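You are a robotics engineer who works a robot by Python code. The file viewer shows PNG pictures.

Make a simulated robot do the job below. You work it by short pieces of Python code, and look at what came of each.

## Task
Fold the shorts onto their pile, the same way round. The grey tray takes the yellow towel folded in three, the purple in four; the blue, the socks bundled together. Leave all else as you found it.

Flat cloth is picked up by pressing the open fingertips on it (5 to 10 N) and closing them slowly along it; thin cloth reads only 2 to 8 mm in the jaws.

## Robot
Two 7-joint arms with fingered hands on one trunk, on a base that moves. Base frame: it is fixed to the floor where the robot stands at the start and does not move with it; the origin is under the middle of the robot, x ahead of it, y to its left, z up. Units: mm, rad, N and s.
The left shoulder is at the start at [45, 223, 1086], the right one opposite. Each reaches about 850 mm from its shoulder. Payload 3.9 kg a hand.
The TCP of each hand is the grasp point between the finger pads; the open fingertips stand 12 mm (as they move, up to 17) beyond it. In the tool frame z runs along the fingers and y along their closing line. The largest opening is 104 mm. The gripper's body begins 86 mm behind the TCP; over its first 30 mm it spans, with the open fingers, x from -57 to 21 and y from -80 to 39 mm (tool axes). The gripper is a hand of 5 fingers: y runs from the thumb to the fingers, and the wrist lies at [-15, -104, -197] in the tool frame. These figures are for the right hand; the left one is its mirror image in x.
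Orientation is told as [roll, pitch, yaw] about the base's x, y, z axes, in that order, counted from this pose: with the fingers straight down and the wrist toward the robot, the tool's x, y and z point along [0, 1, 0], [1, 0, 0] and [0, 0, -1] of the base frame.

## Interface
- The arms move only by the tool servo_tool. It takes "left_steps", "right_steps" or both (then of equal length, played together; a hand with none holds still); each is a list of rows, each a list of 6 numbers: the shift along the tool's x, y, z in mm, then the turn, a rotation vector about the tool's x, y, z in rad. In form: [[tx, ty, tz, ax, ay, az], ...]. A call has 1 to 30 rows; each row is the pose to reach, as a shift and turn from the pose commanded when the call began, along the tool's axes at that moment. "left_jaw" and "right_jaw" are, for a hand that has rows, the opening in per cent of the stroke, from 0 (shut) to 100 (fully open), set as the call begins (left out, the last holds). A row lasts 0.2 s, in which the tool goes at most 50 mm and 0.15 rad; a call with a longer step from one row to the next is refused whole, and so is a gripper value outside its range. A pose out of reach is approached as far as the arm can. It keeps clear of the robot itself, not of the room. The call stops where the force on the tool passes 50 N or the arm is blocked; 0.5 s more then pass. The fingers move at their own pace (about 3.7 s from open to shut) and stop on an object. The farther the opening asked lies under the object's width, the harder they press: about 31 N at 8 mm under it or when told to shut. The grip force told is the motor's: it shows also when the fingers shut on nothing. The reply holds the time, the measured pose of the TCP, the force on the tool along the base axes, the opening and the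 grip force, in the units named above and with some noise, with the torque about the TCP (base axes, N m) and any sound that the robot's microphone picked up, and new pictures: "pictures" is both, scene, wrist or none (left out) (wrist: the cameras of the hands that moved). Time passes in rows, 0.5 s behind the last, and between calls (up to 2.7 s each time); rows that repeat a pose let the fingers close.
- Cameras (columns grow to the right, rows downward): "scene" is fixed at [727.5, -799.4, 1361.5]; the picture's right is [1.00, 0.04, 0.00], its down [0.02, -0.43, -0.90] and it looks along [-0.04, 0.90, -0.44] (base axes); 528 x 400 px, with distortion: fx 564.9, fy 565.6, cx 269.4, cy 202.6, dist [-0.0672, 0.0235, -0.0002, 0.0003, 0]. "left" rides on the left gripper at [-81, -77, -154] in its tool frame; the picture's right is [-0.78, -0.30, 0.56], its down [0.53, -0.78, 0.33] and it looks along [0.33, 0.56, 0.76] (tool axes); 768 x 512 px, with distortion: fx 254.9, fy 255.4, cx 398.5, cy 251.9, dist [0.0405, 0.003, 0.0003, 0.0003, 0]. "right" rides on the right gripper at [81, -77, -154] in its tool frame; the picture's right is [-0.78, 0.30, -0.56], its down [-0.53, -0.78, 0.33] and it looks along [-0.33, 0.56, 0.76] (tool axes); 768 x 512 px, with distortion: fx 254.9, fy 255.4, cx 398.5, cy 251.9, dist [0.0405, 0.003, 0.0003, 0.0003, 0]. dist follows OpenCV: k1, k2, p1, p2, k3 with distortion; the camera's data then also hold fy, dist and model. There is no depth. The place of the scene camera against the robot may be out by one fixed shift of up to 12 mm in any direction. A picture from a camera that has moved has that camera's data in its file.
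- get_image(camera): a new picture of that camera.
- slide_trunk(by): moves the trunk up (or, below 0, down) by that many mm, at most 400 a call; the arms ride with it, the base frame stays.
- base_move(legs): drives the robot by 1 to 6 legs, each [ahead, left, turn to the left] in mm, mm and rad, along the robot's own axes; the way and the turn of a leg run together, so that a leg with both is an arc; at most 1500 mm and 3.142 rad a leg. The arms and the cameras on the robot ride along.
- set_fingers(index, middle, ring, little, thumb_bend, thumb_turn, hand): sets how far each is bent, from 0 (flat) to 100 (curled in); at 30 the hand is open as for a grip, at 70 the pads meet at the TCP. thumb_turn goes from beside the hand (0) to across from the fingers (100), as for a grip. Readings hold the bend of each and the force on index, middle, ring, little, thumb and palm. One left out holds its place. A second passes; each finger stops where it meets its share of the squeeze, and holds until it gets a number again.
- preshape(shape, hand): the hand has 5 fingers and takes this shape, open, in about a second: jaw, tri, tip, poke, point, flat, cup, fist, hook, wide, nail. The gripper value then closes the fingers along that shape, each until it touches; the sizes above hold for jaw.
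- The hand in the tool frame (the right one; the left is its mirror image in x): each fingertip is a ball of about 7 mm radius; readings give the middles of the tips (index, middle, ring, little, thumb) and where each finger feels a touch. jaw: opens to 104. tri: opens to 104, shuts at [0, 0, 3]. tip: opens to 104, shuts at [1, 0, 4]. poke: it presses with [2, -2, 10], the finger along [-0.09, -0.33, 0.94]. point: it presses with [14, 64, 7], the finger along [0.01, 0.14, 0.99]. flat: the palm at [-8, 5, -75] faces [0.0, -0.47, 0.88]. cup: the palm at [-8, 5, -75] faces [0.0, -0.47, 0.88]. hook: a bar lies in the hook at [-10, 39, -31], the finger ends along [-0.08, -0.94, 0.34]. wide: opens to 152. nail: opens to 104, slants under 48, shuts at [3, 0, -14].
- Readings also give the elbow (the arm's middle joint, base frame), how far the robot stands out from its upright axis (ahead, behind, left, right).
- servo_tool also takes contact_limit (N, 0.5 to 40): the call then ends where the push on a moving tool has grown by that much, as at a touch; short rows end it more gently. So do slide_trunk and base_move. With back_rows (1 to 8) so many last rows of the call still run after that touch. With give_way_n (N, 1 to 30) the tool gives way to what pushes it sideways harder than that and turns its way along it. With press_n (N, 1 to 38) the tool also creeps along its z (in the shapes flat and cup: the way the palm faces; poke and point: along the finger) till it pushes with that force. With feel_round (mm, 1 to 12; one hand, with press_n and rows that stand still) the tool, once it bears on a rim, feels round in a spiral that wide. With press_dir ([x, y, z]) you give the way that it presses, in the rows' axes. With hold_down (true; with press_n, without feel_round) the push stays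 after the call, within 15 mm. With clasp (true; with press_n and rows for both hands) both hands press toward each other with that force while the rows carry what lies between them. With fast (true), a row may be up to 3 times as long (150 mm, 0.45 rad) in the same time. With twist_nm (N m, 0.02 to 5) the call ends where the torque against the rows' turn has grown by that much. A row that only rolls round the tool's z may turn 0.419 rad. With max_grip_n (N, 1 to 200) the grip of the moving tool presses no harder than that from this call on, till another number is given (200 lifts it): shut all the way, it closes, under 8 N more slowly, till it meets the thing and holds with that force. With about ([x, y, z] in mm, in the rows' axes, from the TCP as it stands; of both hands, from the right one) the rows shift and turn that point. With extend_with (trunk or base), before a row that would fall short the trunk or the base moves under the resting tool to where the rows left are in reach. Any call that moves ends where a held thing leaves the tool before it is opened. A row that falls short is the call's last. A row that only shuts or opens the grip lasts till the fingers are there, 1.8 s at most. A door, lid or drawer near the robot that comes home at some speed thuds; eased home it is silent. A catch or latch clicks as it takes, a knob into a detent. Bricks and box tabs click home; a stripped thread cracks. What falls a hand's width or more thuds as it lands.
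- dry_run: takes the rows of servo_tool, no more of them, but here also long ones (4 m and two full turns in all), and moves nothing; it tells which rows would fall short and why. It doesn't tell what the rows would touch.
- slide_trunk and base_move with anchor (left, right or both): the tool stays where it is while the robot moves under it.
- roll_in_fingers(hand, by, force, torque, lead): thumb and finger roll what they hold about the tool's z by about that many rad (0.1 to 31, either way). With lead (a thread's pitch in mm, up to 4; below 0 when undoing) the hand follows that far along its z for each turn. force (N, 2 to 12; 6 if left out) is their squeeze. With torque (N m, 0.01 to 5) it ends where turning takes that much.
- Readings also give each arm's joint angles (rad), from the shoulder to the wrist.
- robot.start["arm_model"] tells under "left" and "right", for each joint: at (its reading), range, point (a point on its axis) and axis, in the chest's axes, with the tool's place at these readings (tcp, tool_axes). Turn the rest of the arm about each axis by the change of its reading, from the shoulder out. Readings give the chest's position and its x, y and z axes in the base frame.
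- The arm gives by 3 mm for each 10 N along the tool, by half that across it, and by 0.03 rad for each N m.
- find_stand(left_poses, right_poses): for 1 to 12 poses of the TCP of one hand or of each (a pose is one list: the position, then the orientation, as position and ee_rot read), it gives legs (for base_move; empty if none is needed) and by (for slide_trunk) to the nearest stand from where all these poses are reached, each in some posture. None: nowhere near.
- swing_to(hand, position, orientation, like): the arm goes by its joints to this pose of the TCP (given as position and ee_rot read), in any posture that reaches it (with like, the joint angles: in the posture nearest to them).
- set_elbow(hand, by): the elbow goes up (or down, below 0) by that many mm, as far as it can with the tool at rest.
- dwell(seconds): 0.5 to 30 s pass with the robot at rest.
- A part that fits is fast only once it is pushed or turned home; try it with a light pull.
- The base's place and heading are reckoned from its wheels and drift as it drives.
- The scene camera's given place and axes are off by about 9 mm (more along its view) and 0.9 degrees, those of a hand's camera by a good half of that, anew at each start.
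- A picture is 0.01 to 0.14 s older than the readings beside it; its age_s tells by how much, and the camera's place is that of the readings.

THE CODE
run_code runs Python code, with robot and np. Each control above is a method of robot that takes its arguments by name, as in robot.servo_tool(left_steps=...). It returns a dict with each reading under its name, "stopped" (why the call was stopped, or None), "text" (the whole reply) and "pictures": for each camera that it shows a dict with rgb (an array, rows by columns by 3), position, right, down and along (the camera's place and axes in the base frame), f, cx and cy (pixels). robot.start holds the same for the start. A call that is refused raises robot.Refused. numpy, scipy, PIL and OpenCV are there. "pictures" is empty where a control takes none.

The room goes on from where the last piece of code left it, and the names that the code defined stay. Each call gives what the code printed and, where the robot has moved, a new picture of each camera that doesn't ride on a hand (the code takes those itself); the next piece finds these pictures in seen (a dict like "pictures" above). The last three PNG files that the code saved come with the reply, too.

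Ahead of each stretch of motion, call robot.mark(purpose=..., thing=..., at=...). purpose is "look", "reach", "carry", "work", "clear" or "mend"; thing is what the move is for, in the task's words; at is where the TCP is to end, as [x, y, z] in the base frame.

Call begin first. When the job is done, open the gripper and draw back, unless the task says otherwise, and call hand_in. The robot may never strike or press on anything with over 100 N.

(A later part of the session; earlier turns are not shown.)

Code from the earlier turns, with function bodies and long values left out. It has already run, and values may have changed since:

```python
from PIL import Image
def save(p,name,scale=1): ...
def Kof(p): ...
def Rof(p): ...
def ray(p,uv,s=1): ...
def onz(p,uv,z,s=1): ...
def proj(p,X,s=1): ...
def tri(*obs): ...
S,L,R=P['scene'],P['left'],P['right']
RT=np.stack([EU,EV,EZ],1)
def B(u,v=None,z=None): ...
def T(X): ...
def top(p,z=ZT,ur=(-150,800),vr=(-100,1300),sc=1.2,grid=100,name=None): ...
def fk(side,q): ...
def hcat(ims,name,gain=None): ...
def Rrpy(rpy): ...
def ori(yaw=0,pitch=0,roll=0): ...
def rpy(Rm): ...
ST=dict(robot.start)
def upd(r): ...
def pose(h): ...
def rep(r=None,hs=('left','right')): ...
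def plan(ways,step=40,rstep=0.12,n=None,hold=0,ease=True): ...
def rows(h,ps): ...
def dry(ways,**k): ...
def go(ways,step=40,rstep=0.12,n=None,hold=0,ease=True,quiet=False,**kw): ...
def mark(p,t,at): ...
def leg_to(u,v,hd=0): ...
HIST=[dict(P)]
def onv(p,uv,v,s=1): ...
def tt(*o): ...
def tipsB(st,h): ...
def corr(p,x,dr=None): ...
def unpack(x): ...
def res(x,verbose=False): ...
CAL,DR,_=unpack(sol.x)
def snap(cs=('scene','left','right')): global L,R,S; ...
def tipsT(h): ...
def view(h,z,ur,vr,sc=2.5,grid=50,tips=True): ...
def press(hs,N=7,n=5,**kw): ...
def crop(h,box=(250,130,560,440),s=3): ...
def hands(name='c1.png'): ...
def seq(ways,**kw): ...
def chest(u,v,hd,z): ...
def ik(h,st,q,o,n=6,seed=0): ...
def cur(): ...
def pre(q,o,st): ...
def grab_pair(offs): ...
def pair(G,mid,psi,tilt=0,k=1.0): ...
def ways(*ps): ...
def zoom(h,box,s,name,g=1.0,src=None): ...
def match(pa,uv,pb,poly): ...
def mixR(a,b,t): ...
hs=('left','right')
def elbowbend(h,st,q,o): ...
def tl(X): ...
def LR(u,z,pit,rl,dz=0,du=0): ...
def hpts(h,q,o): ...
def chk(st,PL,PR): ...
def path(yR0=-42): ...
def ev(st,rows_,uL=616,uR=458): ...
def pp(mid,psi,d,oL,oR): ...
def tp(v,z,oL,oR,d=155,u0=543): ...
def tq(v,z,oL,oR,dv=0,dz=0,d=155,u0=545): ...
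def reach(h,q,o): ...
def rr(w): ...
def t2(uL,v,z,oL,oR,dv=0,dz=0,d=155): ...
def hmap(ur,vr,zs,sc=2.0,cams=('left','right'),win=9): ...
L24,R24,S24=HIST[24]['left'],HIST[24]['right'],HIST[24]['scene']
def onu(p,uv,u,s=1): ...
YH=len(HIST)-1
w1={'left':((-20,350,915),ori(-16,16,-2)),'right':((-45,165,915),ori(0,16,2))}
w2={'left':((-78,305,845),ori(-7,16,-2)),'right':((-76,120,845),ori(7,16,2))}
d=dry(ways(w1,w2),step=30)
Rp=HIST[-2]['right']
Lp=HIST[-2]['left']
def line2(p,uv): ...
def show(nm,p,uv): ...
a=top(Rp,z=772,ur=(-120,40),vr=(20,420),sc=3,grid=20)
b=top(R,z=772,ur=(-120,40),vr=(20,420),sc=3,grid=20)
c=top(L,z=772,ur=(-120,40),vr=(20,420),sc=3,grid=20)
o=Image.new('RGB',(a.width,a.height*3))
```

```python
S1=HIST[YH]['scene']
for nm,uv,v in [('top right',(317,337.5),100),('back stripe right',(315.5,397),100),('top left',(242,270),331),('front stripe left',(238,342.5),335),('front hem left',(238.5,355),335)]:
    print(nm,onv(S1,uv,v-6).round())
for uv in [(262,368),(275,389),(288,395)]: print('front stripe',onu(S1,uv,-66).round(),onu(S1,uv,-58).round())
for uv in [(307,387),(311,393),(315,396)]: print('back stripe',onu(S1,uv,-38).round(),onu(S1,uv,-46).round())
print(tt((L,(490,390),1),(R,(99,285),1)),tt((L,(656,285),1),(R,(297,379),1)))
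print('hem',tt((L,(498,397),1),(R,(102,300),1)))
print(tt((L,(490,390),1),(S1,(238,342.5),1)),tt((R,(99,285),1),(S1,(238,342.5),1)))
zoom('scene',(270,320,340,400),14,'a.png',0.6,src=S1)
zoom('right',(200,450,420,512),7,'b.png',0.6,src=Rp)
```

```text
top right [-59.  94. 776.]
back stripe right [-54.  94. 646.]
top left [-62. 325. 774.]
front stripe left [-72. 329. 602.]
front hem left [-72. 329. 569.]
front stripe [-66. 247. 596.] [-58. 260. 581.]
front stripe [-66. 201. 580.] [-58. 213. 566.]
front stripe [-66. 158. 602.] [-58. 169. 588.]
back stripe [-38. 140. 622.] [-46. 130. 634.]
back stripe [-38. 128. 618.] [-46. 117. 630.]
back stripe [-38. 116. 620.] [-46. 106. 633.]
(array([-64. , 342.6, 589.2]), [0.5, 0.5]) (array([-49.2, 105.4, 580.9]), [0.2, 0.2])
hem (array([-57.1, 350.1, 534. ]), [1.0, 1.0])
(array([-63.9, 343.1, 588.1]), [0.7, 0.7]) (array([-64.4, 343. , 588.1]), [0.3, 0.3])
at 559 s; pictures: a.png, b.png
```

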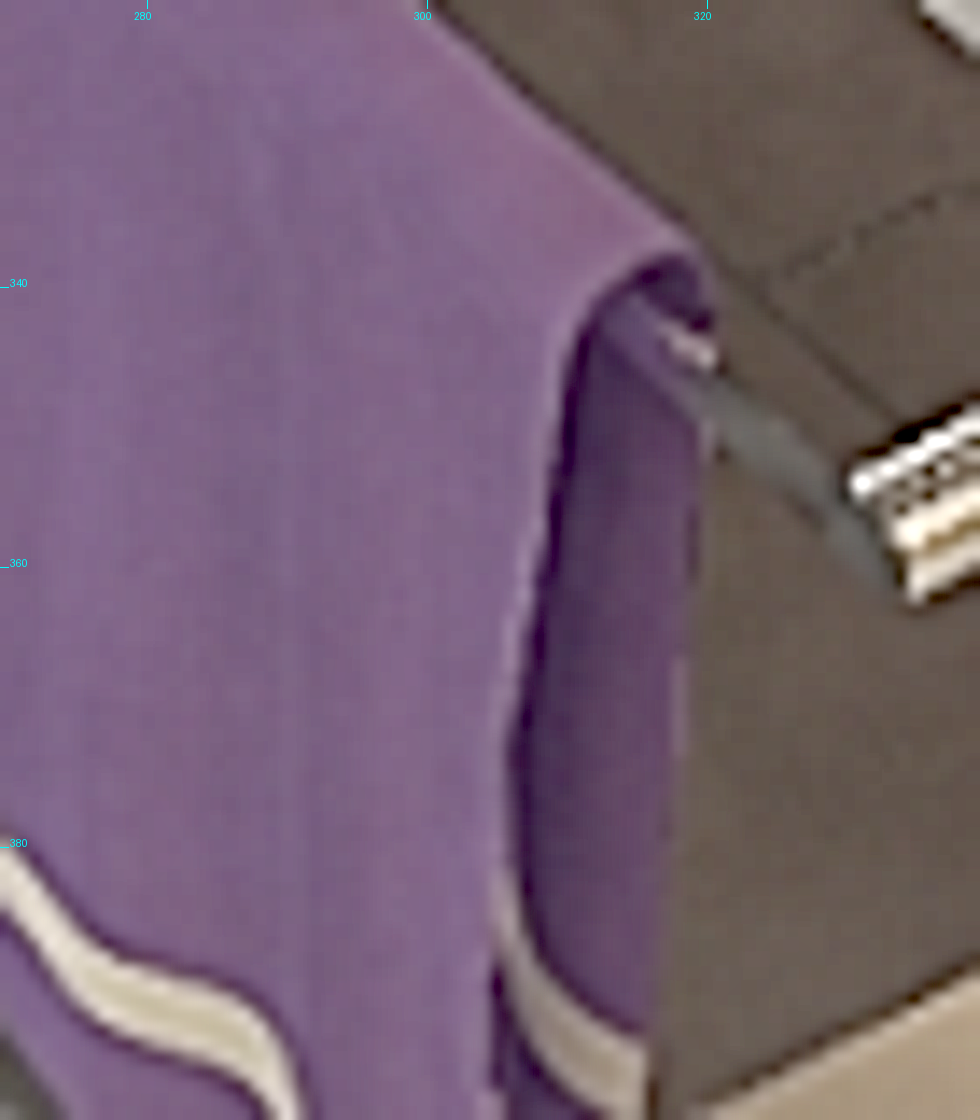

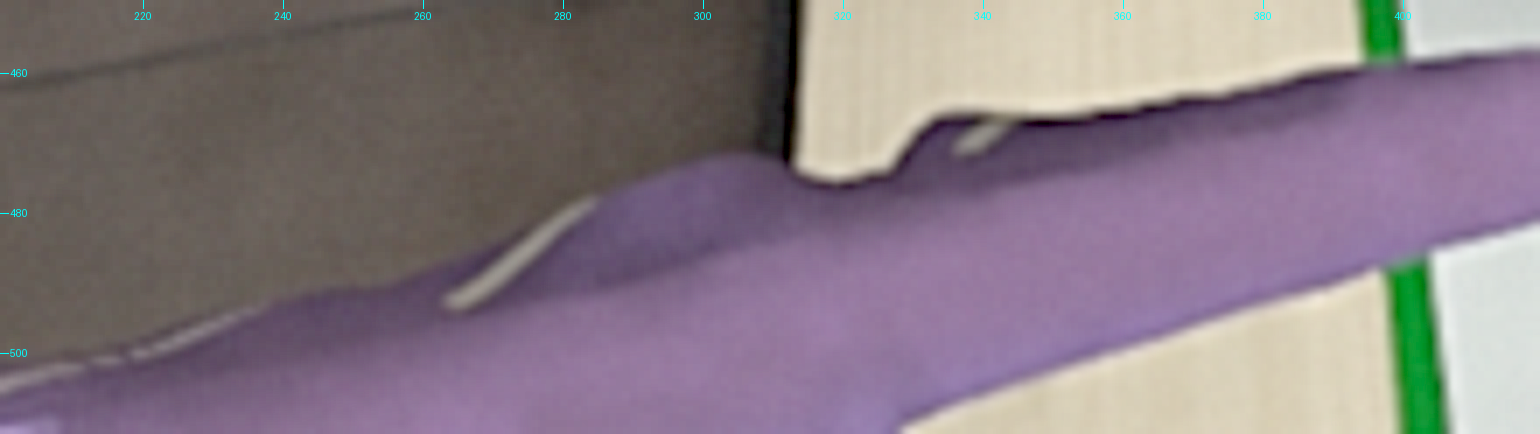

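```python
print(np.allclose(HIST[0]['left']['position'],robot.start['pictures']['left']['position']),np.allclose(HIST[0]['left']['along'],robot.start['pictures']['left']['along']))
L0c,R0c,S0c=[corr(robot.start['pictures'][c],CAL[c]) for c in('left','right','scene')]
print('rail left corner',tt((L0c,(382,170),1),(R0c,(95,5),1)))
print('top left',tt((L0c,(401,127),1),(R0c,(192,34),1)),tt((L0c,(401,127),1),(S0c,(242,270),1)))
print('front stripe left',tt((L0c,(455,203),1),(R0c,(190,156),1)),tt((L0c,(455,203),1),(S0c,(238,342.5),1)),tt((R0c,(190,156),1),(S0c,(238,342.5),1)))
print('front hem left',tt((L0c,(461,212),1),(R0c,(191,170),1)),tt((R0c,(191,170),1),(S0c,(238.5,355),1)))
print('back stripe left',tt((L0c,(438,183),1),(L24,(683,363),1)),'hem',tt((L0c,(446,198),1),(L24,(677,365),1)))
print('front stripe left L24',tt((L0c,(455,203),1),(L24,(692,370),1)),tt((S24,(238,342.5),1),(L24,(692,370),1)))
print('back stripe right',tt((L24,(643,205),1),(S24,(315.5,397.5),1)),tt((L24,(641,198),1),(S24,(315.5,397.5),1)))
print('top right',tt((L24,(674,129),1),(S24,(317,337),1)))
zoom('left',(620,120,720,260),8,'a.png',0.6,src=L24);zoom('left',(650,320,768,390),12,'b.png',0.6,src=L24)
```

```text
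True True
rail left corner (array([-69.1, 378.3, 772.4]), [1.2, 1.2])
top left (array([-69. , 320.9, 780.3]), [1.0, 1.0]) (array([-66.2, 319.2, 777.8]), [0.7, 0.7])
front stripe left (array([-75.3, 332.5, 604.6]), [0.2, 0.2]) (array([-71.7, 330.6, 600.1]), [0.2, 0.2]) (array([-70.5, 332.8, 597.9]), [0.2, 0.2])
front hem left (array([-73.3, 333.1, 568.7]), [1.3, 1.3]) (array([-70.3, 333.5, 563.7]), [1.0, 1.0])
back stripe left (array([-58. , 327.8, 652.2]), [3.7, 3.7]) hem (array([-58.2, 331.5, 612.7]), [1.1, 1.1])
front stripe left L24 (array([-72. , 333.2, 601.1]), [2.3, 2.3]) (array([-70.8, 334.5, 597.3]), [1.2, 1.2])
back stripe right (array([-49.1, 108.7, 628.3]), [5.2, 5.2]) (array([-50.1, 102. , 635. ]), [1.7, 1.7])
top right (array([-59.7,  98. , 773.6]), [2.9, 2.9])
at 559 s; pictures: a.png, b.png
```

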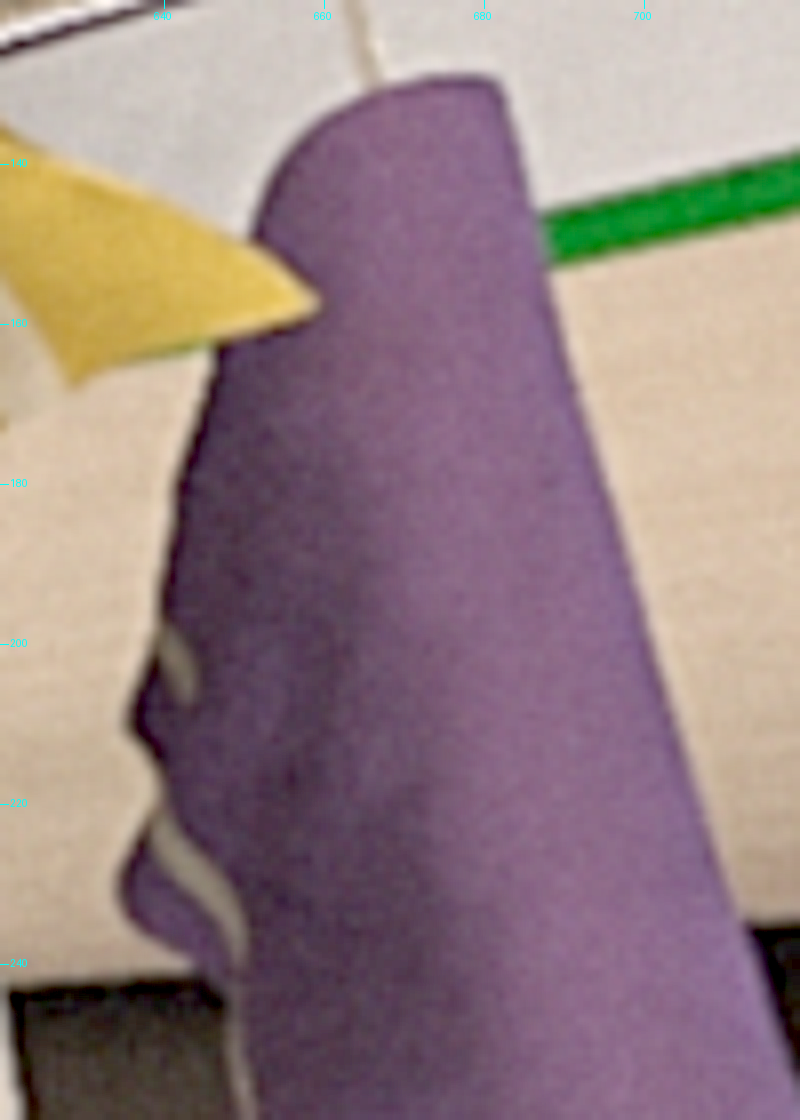

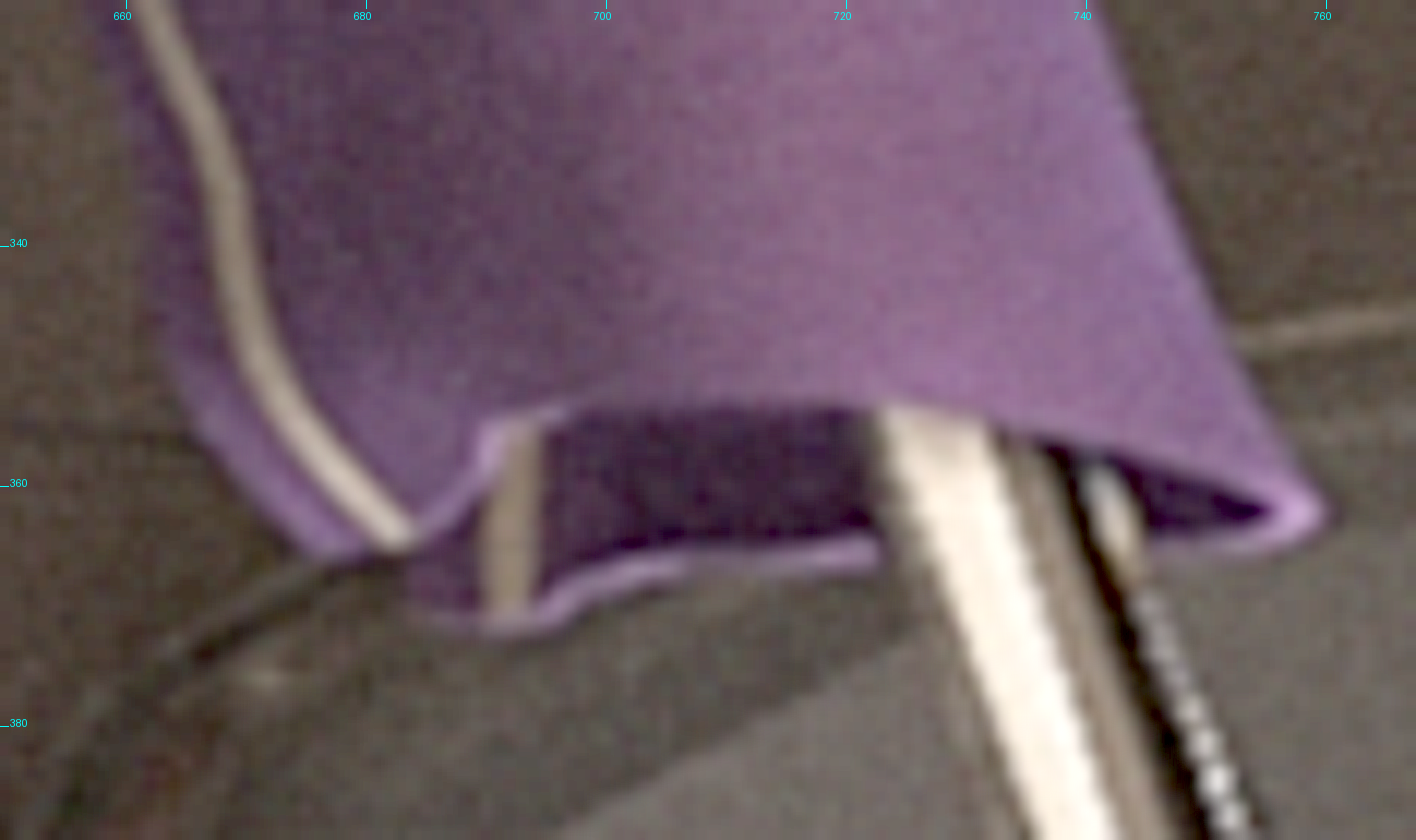

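```python
OL,OR_=ori(-4,16,-1),ori(9,16,1)
RC={'left':np.array([-58.3,307,764.5]),'right':np.array([-50.4,124,764.5])}
ORI={'left':OL,'right':OR_}
nf=np.array([np.cos(np.radians(2.5)),np.sin(np.radians(2.5)),0])
def arcpose(phi,rad,yf=21.0,zf=3.5):
    o={}
    for h in hs:
        tip=RC[h]+rad*(np.sin(np.radians(phi))*nf+np.array([0,0,np.cos(np.radians(phi))]))
        o[h]=(tuple(tip-RT.T@(ORI[h]@np.array([0,yf,zf]))),ORI[h])
    return o
w=arcpose(-5,27);print(rr(w),w['left'][0],w['right'][0])
mark('reach','purple towel',(-75,215,780))
r=go(ways(w),step=12,left_jaw=27,right_jaw=27,hold=1)
for h in hs: print(h,tipsT(h).round(1), np.array(ST[h+'_fingertips']).round(1).tolist())
snap(['scene','left','right']);hands()
a=view('left',775,(-120,20),(60,380),3); b=view('right',775,(-120,20),(60,380),3)
hcat([a,b],'a.png',0.7)
```

```text
(442, 471, 59, ('cam', 'cam')) (np.float64(-81.74626082070729), np.float64(308.433713980277), np.float64(788.9727758952613)) (np.float64(-73.63208431282607), np.float64(120.52826545778397), np.float64(788.9727758952613))
left T [-82.4 308.2 789. ] yaw/pitch/roll [-4.  15.6 -1.2] F [ 0.1 -0.3 -0.3] gap 27.7 grip 0.2 ff [0.1, 0.1, 0.0, 0.1, 0.1, 0.0] elb [-224.  622.  842.]
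right T [-73.8 120.5 789.2] yaw/pitch/roll [ 8.9 16.2  1. ] F [-0.4 -0.2  0.2] gap 27.0 grip 0.2 ff [0.1, 0.0, 0.0, 0.1, 0.1, 0.1] elb [-513.   -6.  992.]
t 561.2 base [-596.  523.] -22.7 chest [-579.  513. 1061.] [-179.0, 213.0]
left [[ -61.3  300.5  790.8]
 [ -60.7  318.   791.5]
 [ -60.7  333.3  793.5]
 [ -59.4  350.6  806.5]
 [-102.5  309.3  780.1]] [[-6.1, 21.3, 4.2], [11.4, 20.9, 3.0], [26.6, 20.4, 0.5], [43.6, 24.0, -12.4], [-0.3, -21.8, 3.2]]
right [[-53.1 129.7 792. ]
 [-50.7 112.8 790.7]
 [-48.2  97.4 794.5]
 [-49.   80.1 806.9]
 [-92.5 117.8 781. ]] [[5.9, 21.8, 3.5], [-11.2, 21.2, 4.4], [-26.7, 22.4, 0.5], [-43.5, 22.5, -12.6], [0.2, -20.4, 2.6]]
at 561 s; pictures: scene, c1.png, a.png
```

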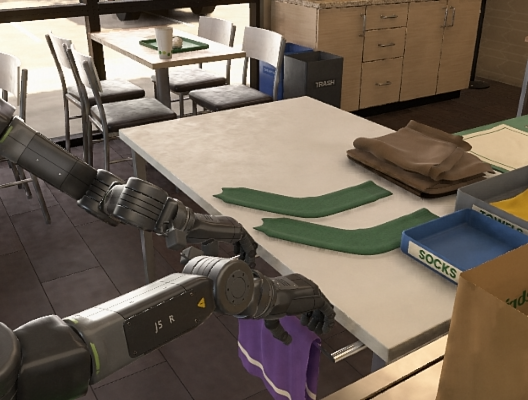

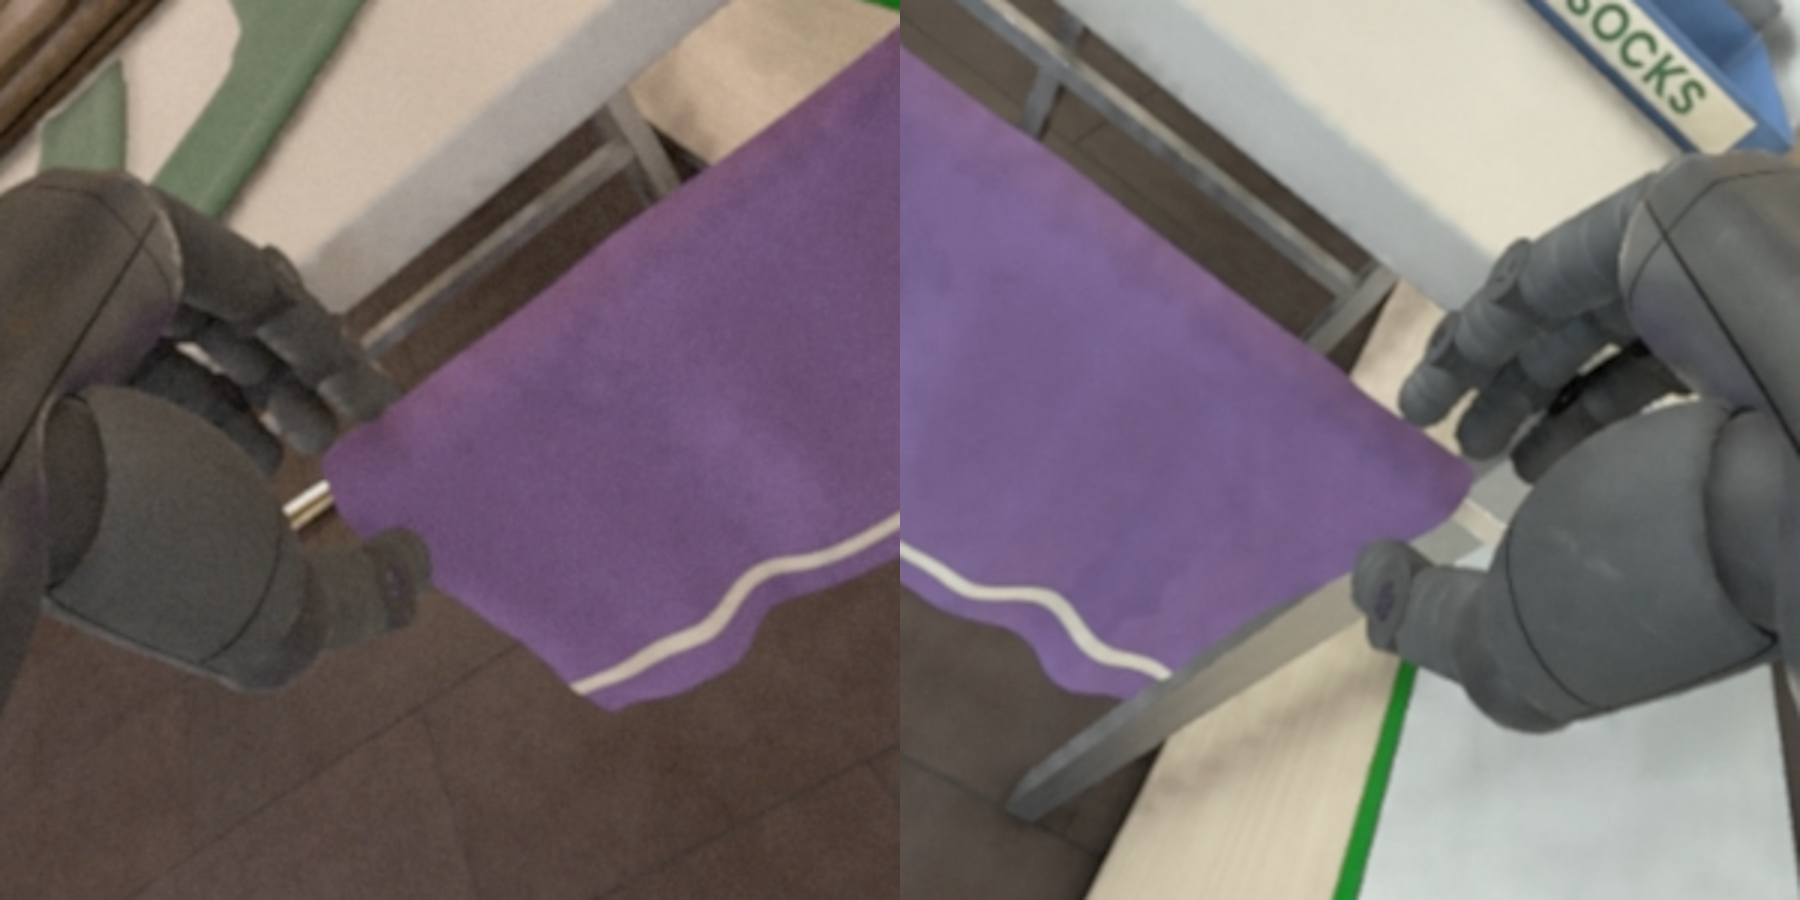

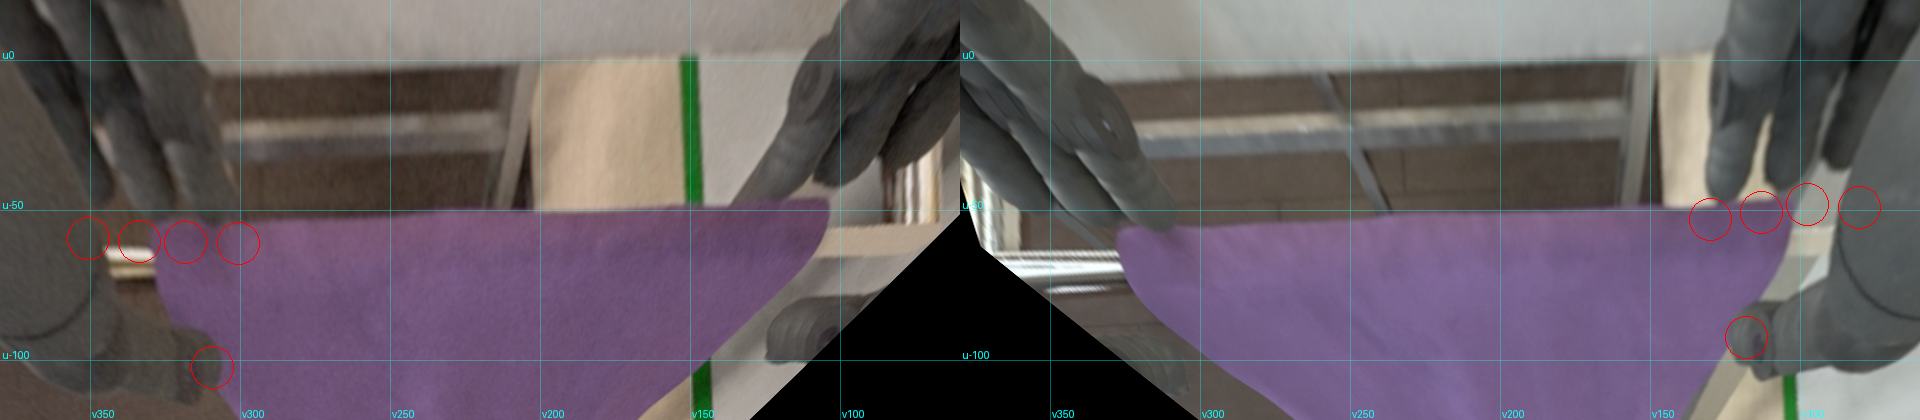

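```python
mark('work','purple towel',(-60,215,765))
st0=(tt((L,(473,369),1),(S,(238,342.5),1)))
r=press(hs,3,6,press_dir=[0,-0.276,0.961])
for h in hs: print(h,tipsT(h).round(1)[:3].tolist(),ST.get(h+'_touch'),ST.get(h+'_mean force'))
snap(['scene','left','right']);hands();print(st0)
```

```text
left T [-82.1 308.2 780.7] yaw/pitch/roll [-4.  15.6 -1.1] F [-0.  -0.6  0.2] gap 27.7 grip 0.1 ff [0.0, 0.0, 0.1, 0.0, 0.0, 0.0] elb [-226.  625.  839.]
right T [-73.7 120.3 781.6] yaw/pitch/roll [ 8.9 16.2  1. ] F [-0.3 -0.4  0.2] gap 27.0 grip 0.0 ff [0.0, 0.0, 0.1, 0.0, 0.0, 0.0] elb [-514.   -4.  988.]
t 562.9 base [-596.  523.] -22.7 chest [-579.  513. 1061.] [-179.0, 213.0]
left [[-60.9, 300.5, 782.5], [-60.3, 318.0, 783.2], [-60.3, 333.3, 785.2]] [[-9.1, 27.4, 12.0], [6.3, 23.2, 11.7], None, None, None] [0.27, -0.36, -0.08]
right [[-53.0, 129.6, 784.4], [-50.6, 112.7, 783.1], [-48.0, 97.3, 786.9]] [[10.2, 24.1, 12.5], None, None, None, None] [-0.11, -0.38, 0.2]
(array([-63.8, 342.5, 588.9]), [1.2, 1.2])
at 563 s; pictures: scene, c1.png
```

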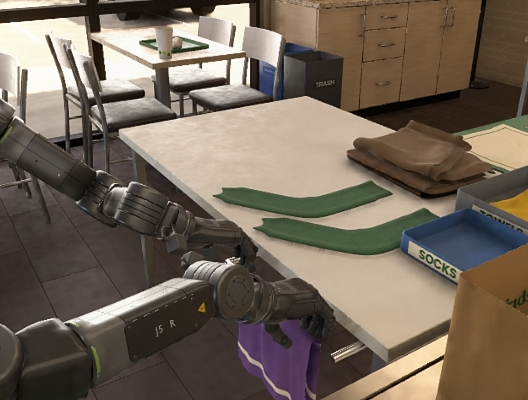

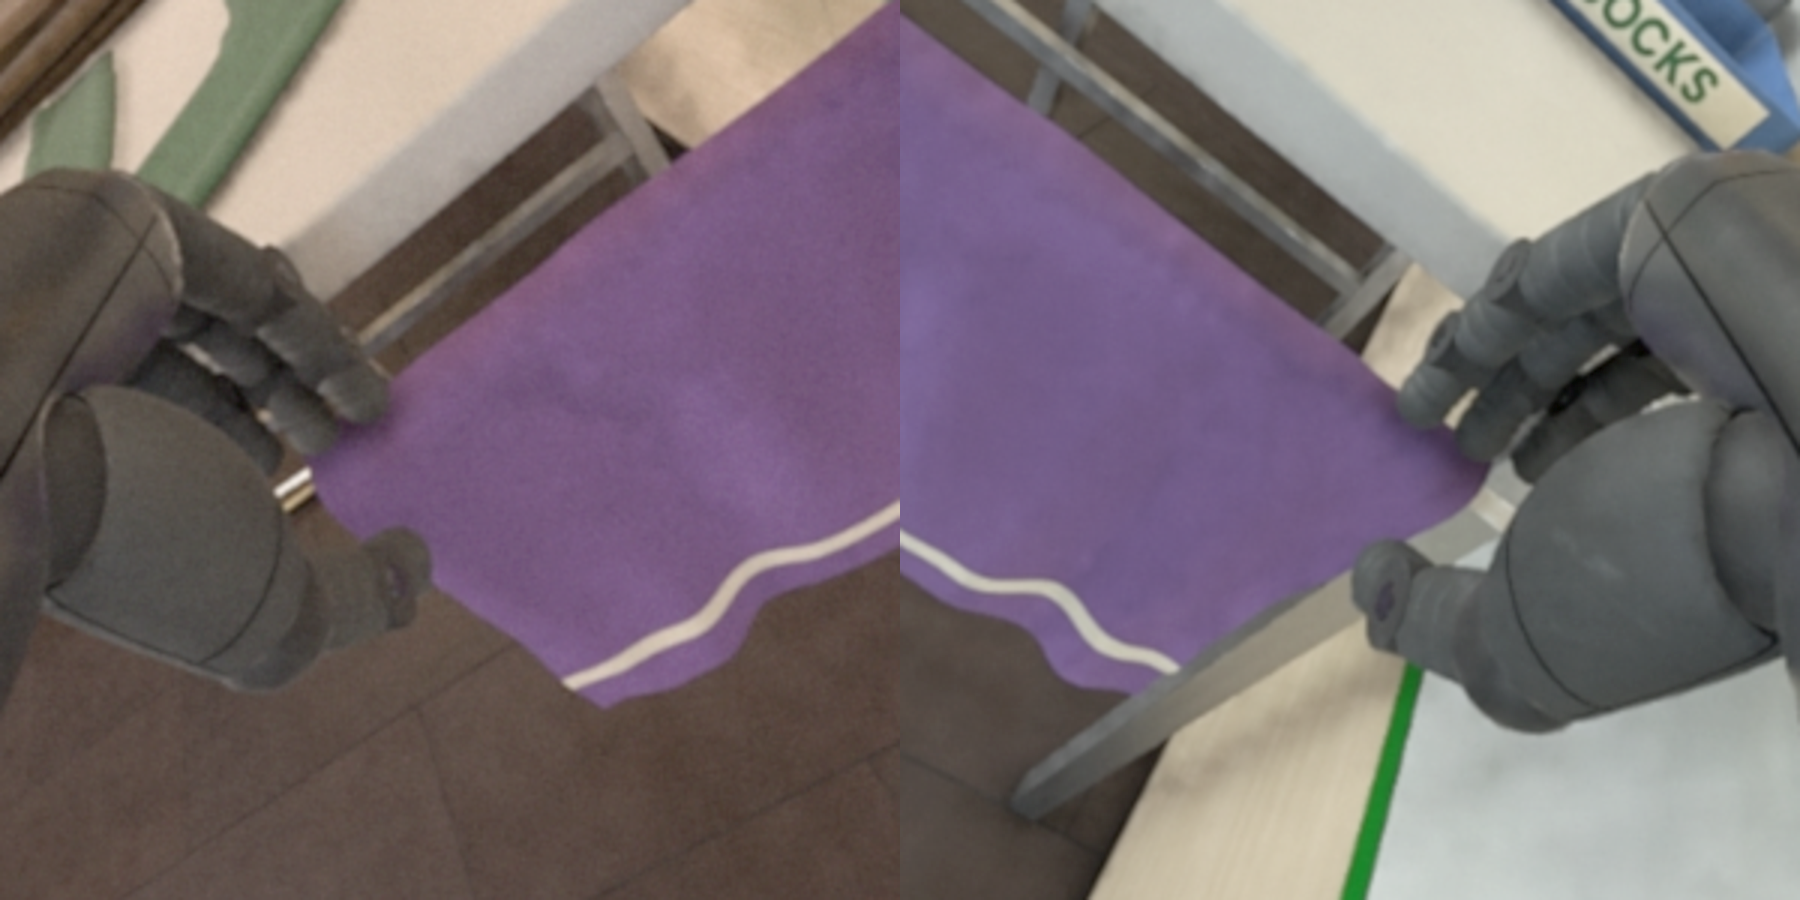

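```python
r=press(hs,4,6,press_dir=[0,-0.276,0.961])
for h in hs: print(h,tipsT(h).round(1)[:3].tolist(),ST.get(h+'_touch'),ST.get(h+'_mean force'))
snap(['scene','left','right']);hands()
```

```text
left T [-82.4 308.3 778.4] yaw/pitch/roll [-4.  16.  -1.2] F [-0.5 -0.7  4.2] gap 29.9 grip 0.1 ff [0.0, 0.0, 0.1, 0.0, 0.0, 0.0] elb [-226.  625.  838.]
right T [-73.2 120.3 778.9] yaw/pitch/roll [ 8.9 16.6  0.8] F [-0.4 -0.4  5.9] gap 26.6 grip 0.1 ff [0.0, 0.0, 0.0, 0.0, 0.0, 0.0] elb [-513.   -4.  986.]
t 564.4 base [-596.  523.] -22.7 chest [-580.  514. 1061.] [-179.0, 213.0]
left [[-62.0, 301.2, 781.3], [-59.8, 318.3, 781.2], [-60.6, 333.4, 783.0]] [[-9.1, 27.4, 12.0], [6.3, 23.2, 11.7], None, None, None] [0.17, -0.42, 2.81]
right [[-52.5, 129.6, 781.9], [-50.1, 112.6, 780.6], [-47.6, 97.3, 784.5]] [[10.2, 24.1, 12.5], None, None, None, None] [0.0, -0.45, 2.66]
at 565 s; pictures: scene, c1.png
```

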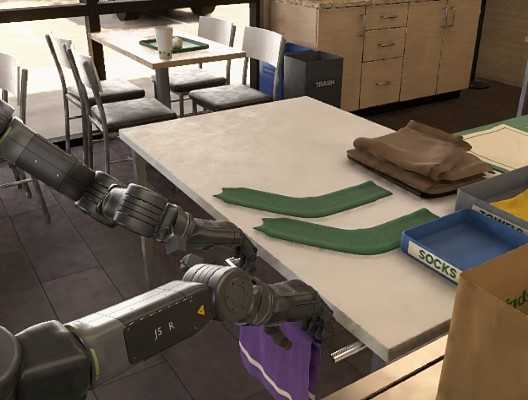

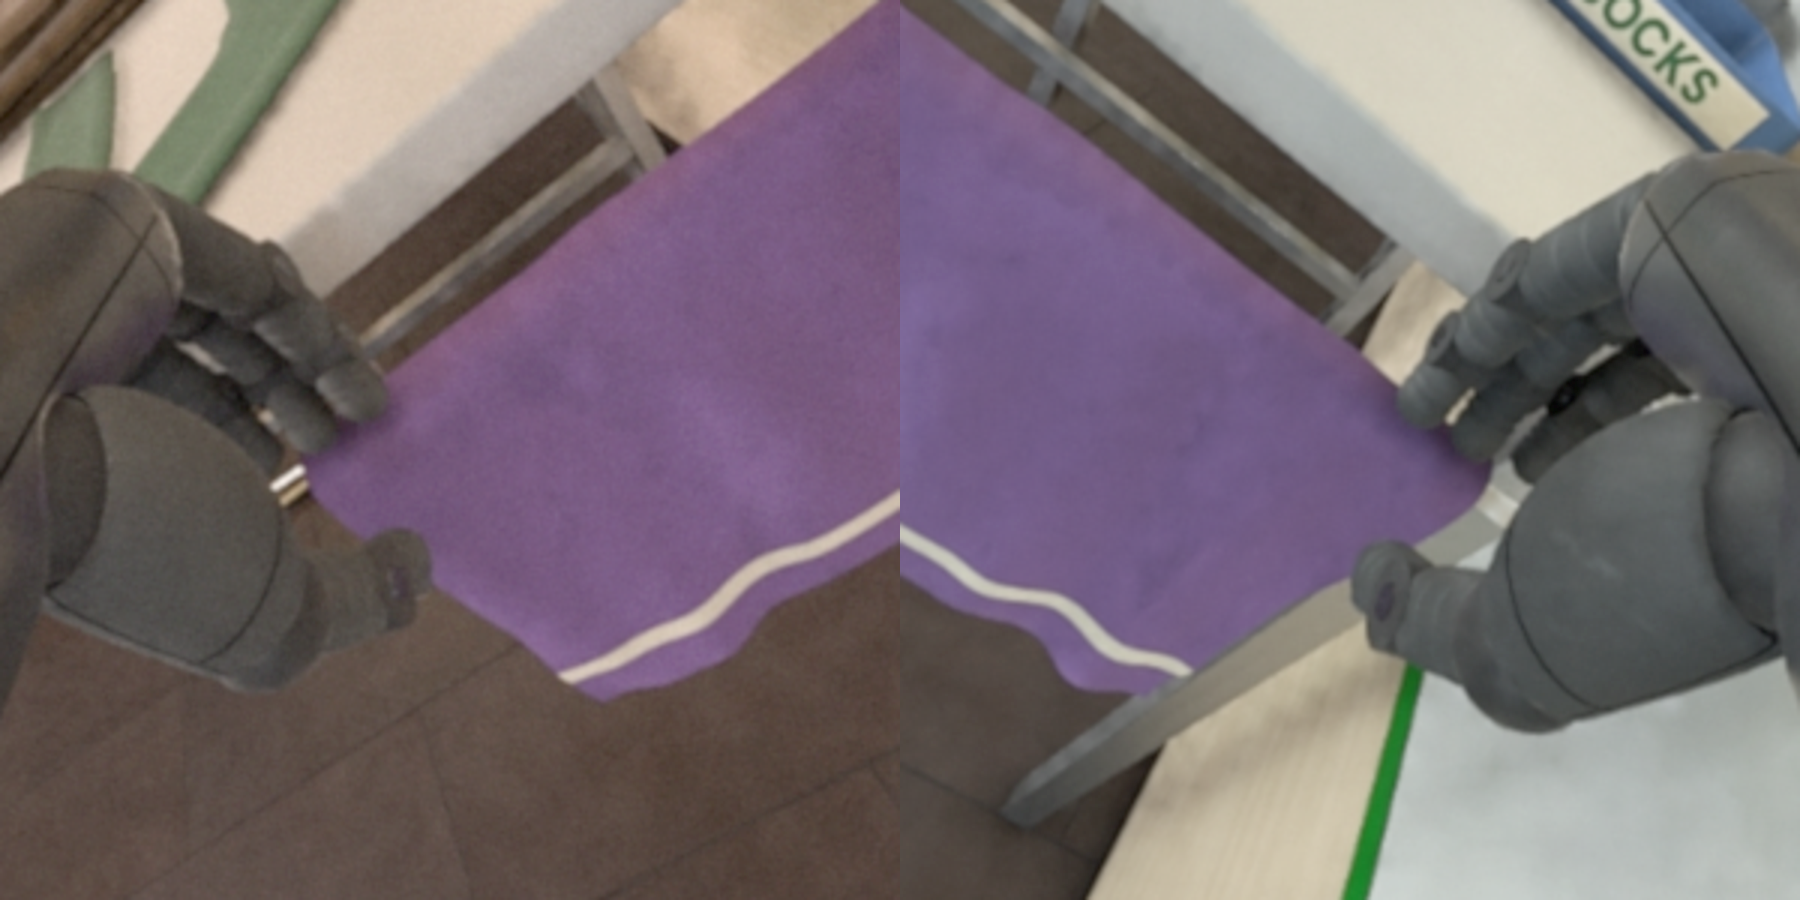

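```python
def arcrows(h,p0,p1,rad,n):
    Rm=pose(h)[1];out=[]
    for ph in np.linspace(p0,p1,n+1)[1:]:
        d=rad*((np.sin(np.radians(ph))-np.sin(np.radians(p0)))*nf+np.array([0,0,np.cos(np.radians(ph))-np.cos(np.radians(p0))]))
        out.append([*map(float,Rm.T@(RT@d)),0,0,0])
    return out+[out[-1]]
r=upd(robot.servo_tool(left_steps=arcrows('left',-6,72,15.5,10),right_steps=arcrows('right',-6,72,15.5,10),press_n=3.5,press_dir=[0,-0.778,0.629]));rep(r)
for h in hs: print(h,tipsT(h).round(1).tolist(),ST.get(h+'_touch'),ST.get(h+'_mean force'))
snap(['scene','left','right']);hands()
hcat([Image.fromarray(L['rgb']),Image.fromarray(R['rgb'])],'b.png',0.8)
zoom('scene',(210,280,350,400),9,'a.png',0.7)
```

```text
left T [-65.3 308.8 766. ] yaw/pitch/roll [-4.  15.7 -1.1] F [ 3.3 -0.5  1.2] gap 28.4 grip 0.1 ff [0.1, 0.1, 0.0, 0.0, 0.0, 0.0] elb [-226.  629.  837.]
right T [-57.4 121.1 764. ] yaw/pitch/roll [ 8.9 16.2  1. ] F [ 3.6 -0.1  1.1] gap 27.7 grip 0.0 ff [0.2, 0.0, 0.0, 0.1, 0.1, 0.1] elb [-498.    3.  979.]
t 570.4 base [-596.  523.] -22.7 chest [-578.  513. 1061.] [-179.0, 213.0]
left [[-43.1, 301.0, 767.9], [-43.4, 317.7, 767.1], [-43.6, 334.0, 770.6], [-42.3, 351.2, 783.6], [-85.4, 309.9, 757.0]] [[-9.1, 27.4, 12.0], [6.3, 23.2, 11.7], None, None, None] [0.17, -0.42, 2.81]
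right [[-36.7, 130.7, 766.2], [-34.3, 111.8, 766.4], [-31.8, 98.1, 769.3], [-32.6, 80.7, 781.7], [-77.7, 118.5, 755.9]] [[10.2, 24.1, 12.5], None, None, None, None] [0.0, -0.45, 2.66]
at 571 s; pictures: scene, c1.png, b.png, a.png
```

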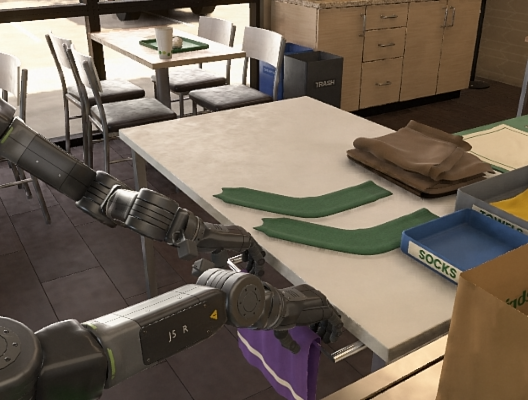

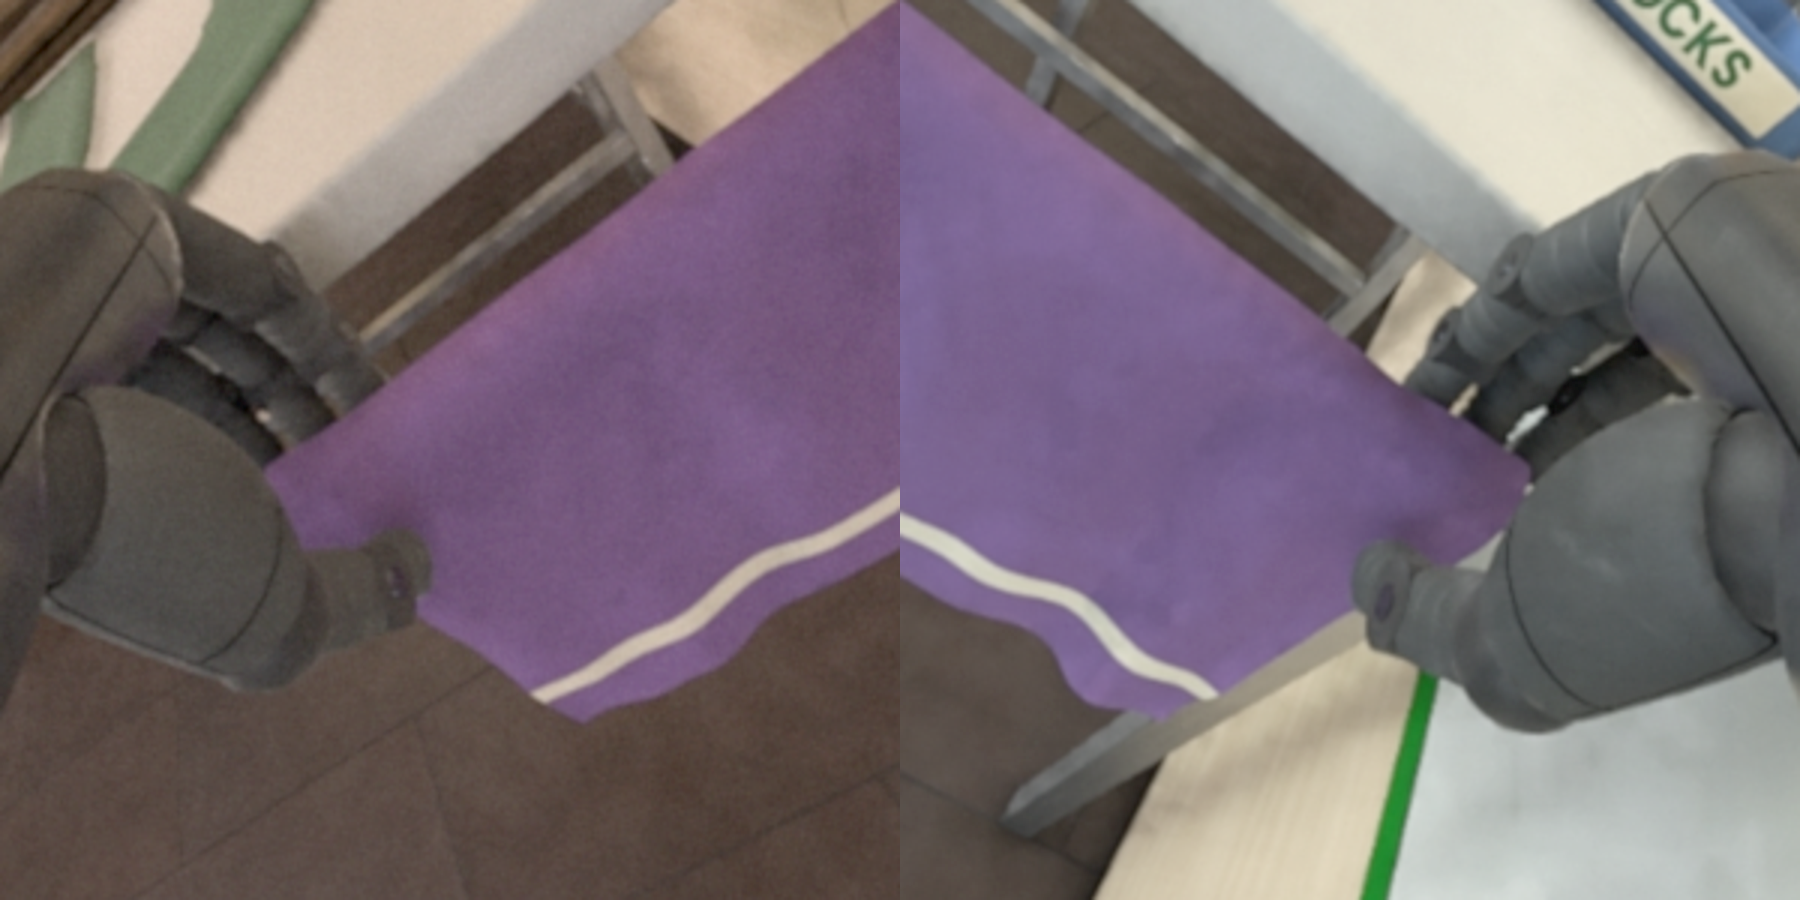

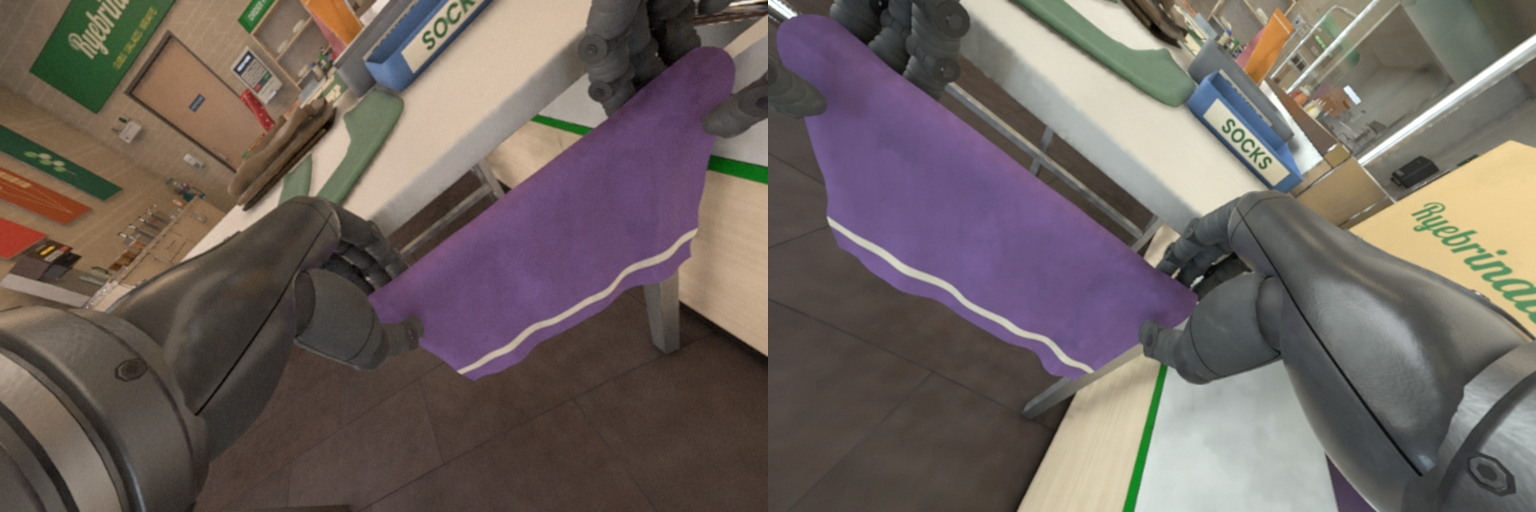

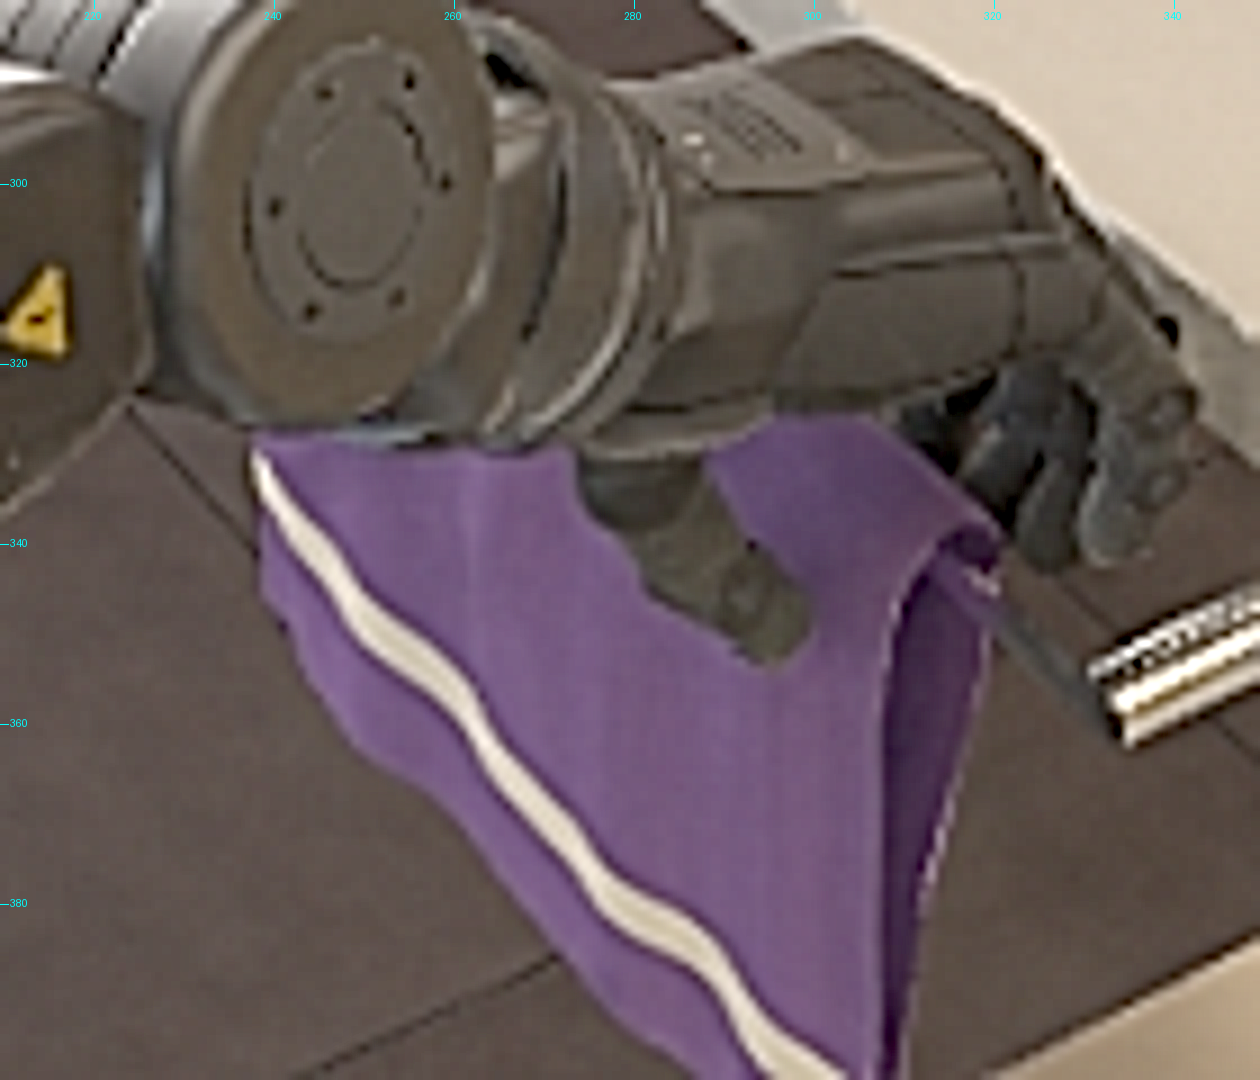

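```python
print(tt((L,(458,372),1),(S,(238.3,331.5),1)),tt((L,(458,372),1),(R,(60,219),1)),tt((L,(697,231),1),(R,(325,371),1)))
print(onv(S,(238.3,331.5),343).round(1),onv(S,(238,342.5),343).round(1))
```

```text
(array([-61.2, 346.6, 612.9]), [0.3, 0.3]) (array([-65.9, 342.6, 623.5]), [0.2, 0.2]) (array([-57.3, 105.5, 627.4]), [1.5, 1.5])
[-63.4 343.  616.2] [-64.7 343.  588.2]
at 571 s; pictures: none, as the robot has not moved
```

```python
mark('reach','purple towel',(-58,215,792))
pl,pr=T(pose('left')[0]),T(pose('right')[0])
ways_={'left':[(tuple(pl+[5,0,3.5]),ORI['left'],4),(tuple(pl+[2,0,22]),ORI['left'],12),(tuple(pl+[1,0,26]),ORI['left'],3)],
       'right':[(tuple(pr+[5,0,5]),ORI['right'],4),(tuple(pr+[2,0,23.5]),ORI['right'],12),(tuple(pr+[1,0,27.5]),ORI['right'],3)]}
r=seq(ways_,left_jaw=0,right_jaw=0,max_grip_n=14)
snap(['scene','left','right']);hands()
hcat([Image.fromarray(L['rgb']),Image.fromarray(R['rgb'])],'b.png',0.8)
zoom('scene',(210,260,350,400),8,'a.png',0.7)
```

```text
left T [-64.6 309.5 792. ] yaw/pitch/roll [-3.8 16.1 -0.9] F [ 0.2 -0.4 -0.2] gap 7.2 grip 14.0 ff [0.0, 0.1, 0.0, 0.1, 0.0, 0.0] elb [-220.  622.  845.]
right T [-57.3 121.6 791.9] yaw/pitch/roll [ 9.5 15.7  1. ] F [-0.3 -0.3  0.1] gap 5.8 grip 14.4 ff [0.0, 0.0, 0.0, 0.0, 0.0, 0.0] elb [-498.    1.  992.]
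t 575.8 base [-596.  523.] -22.7 chest [-579.  513. 1061.] [-179.0, 213.0]
at 576 s; pictures: scene, c1.png, b.png, a.png
```

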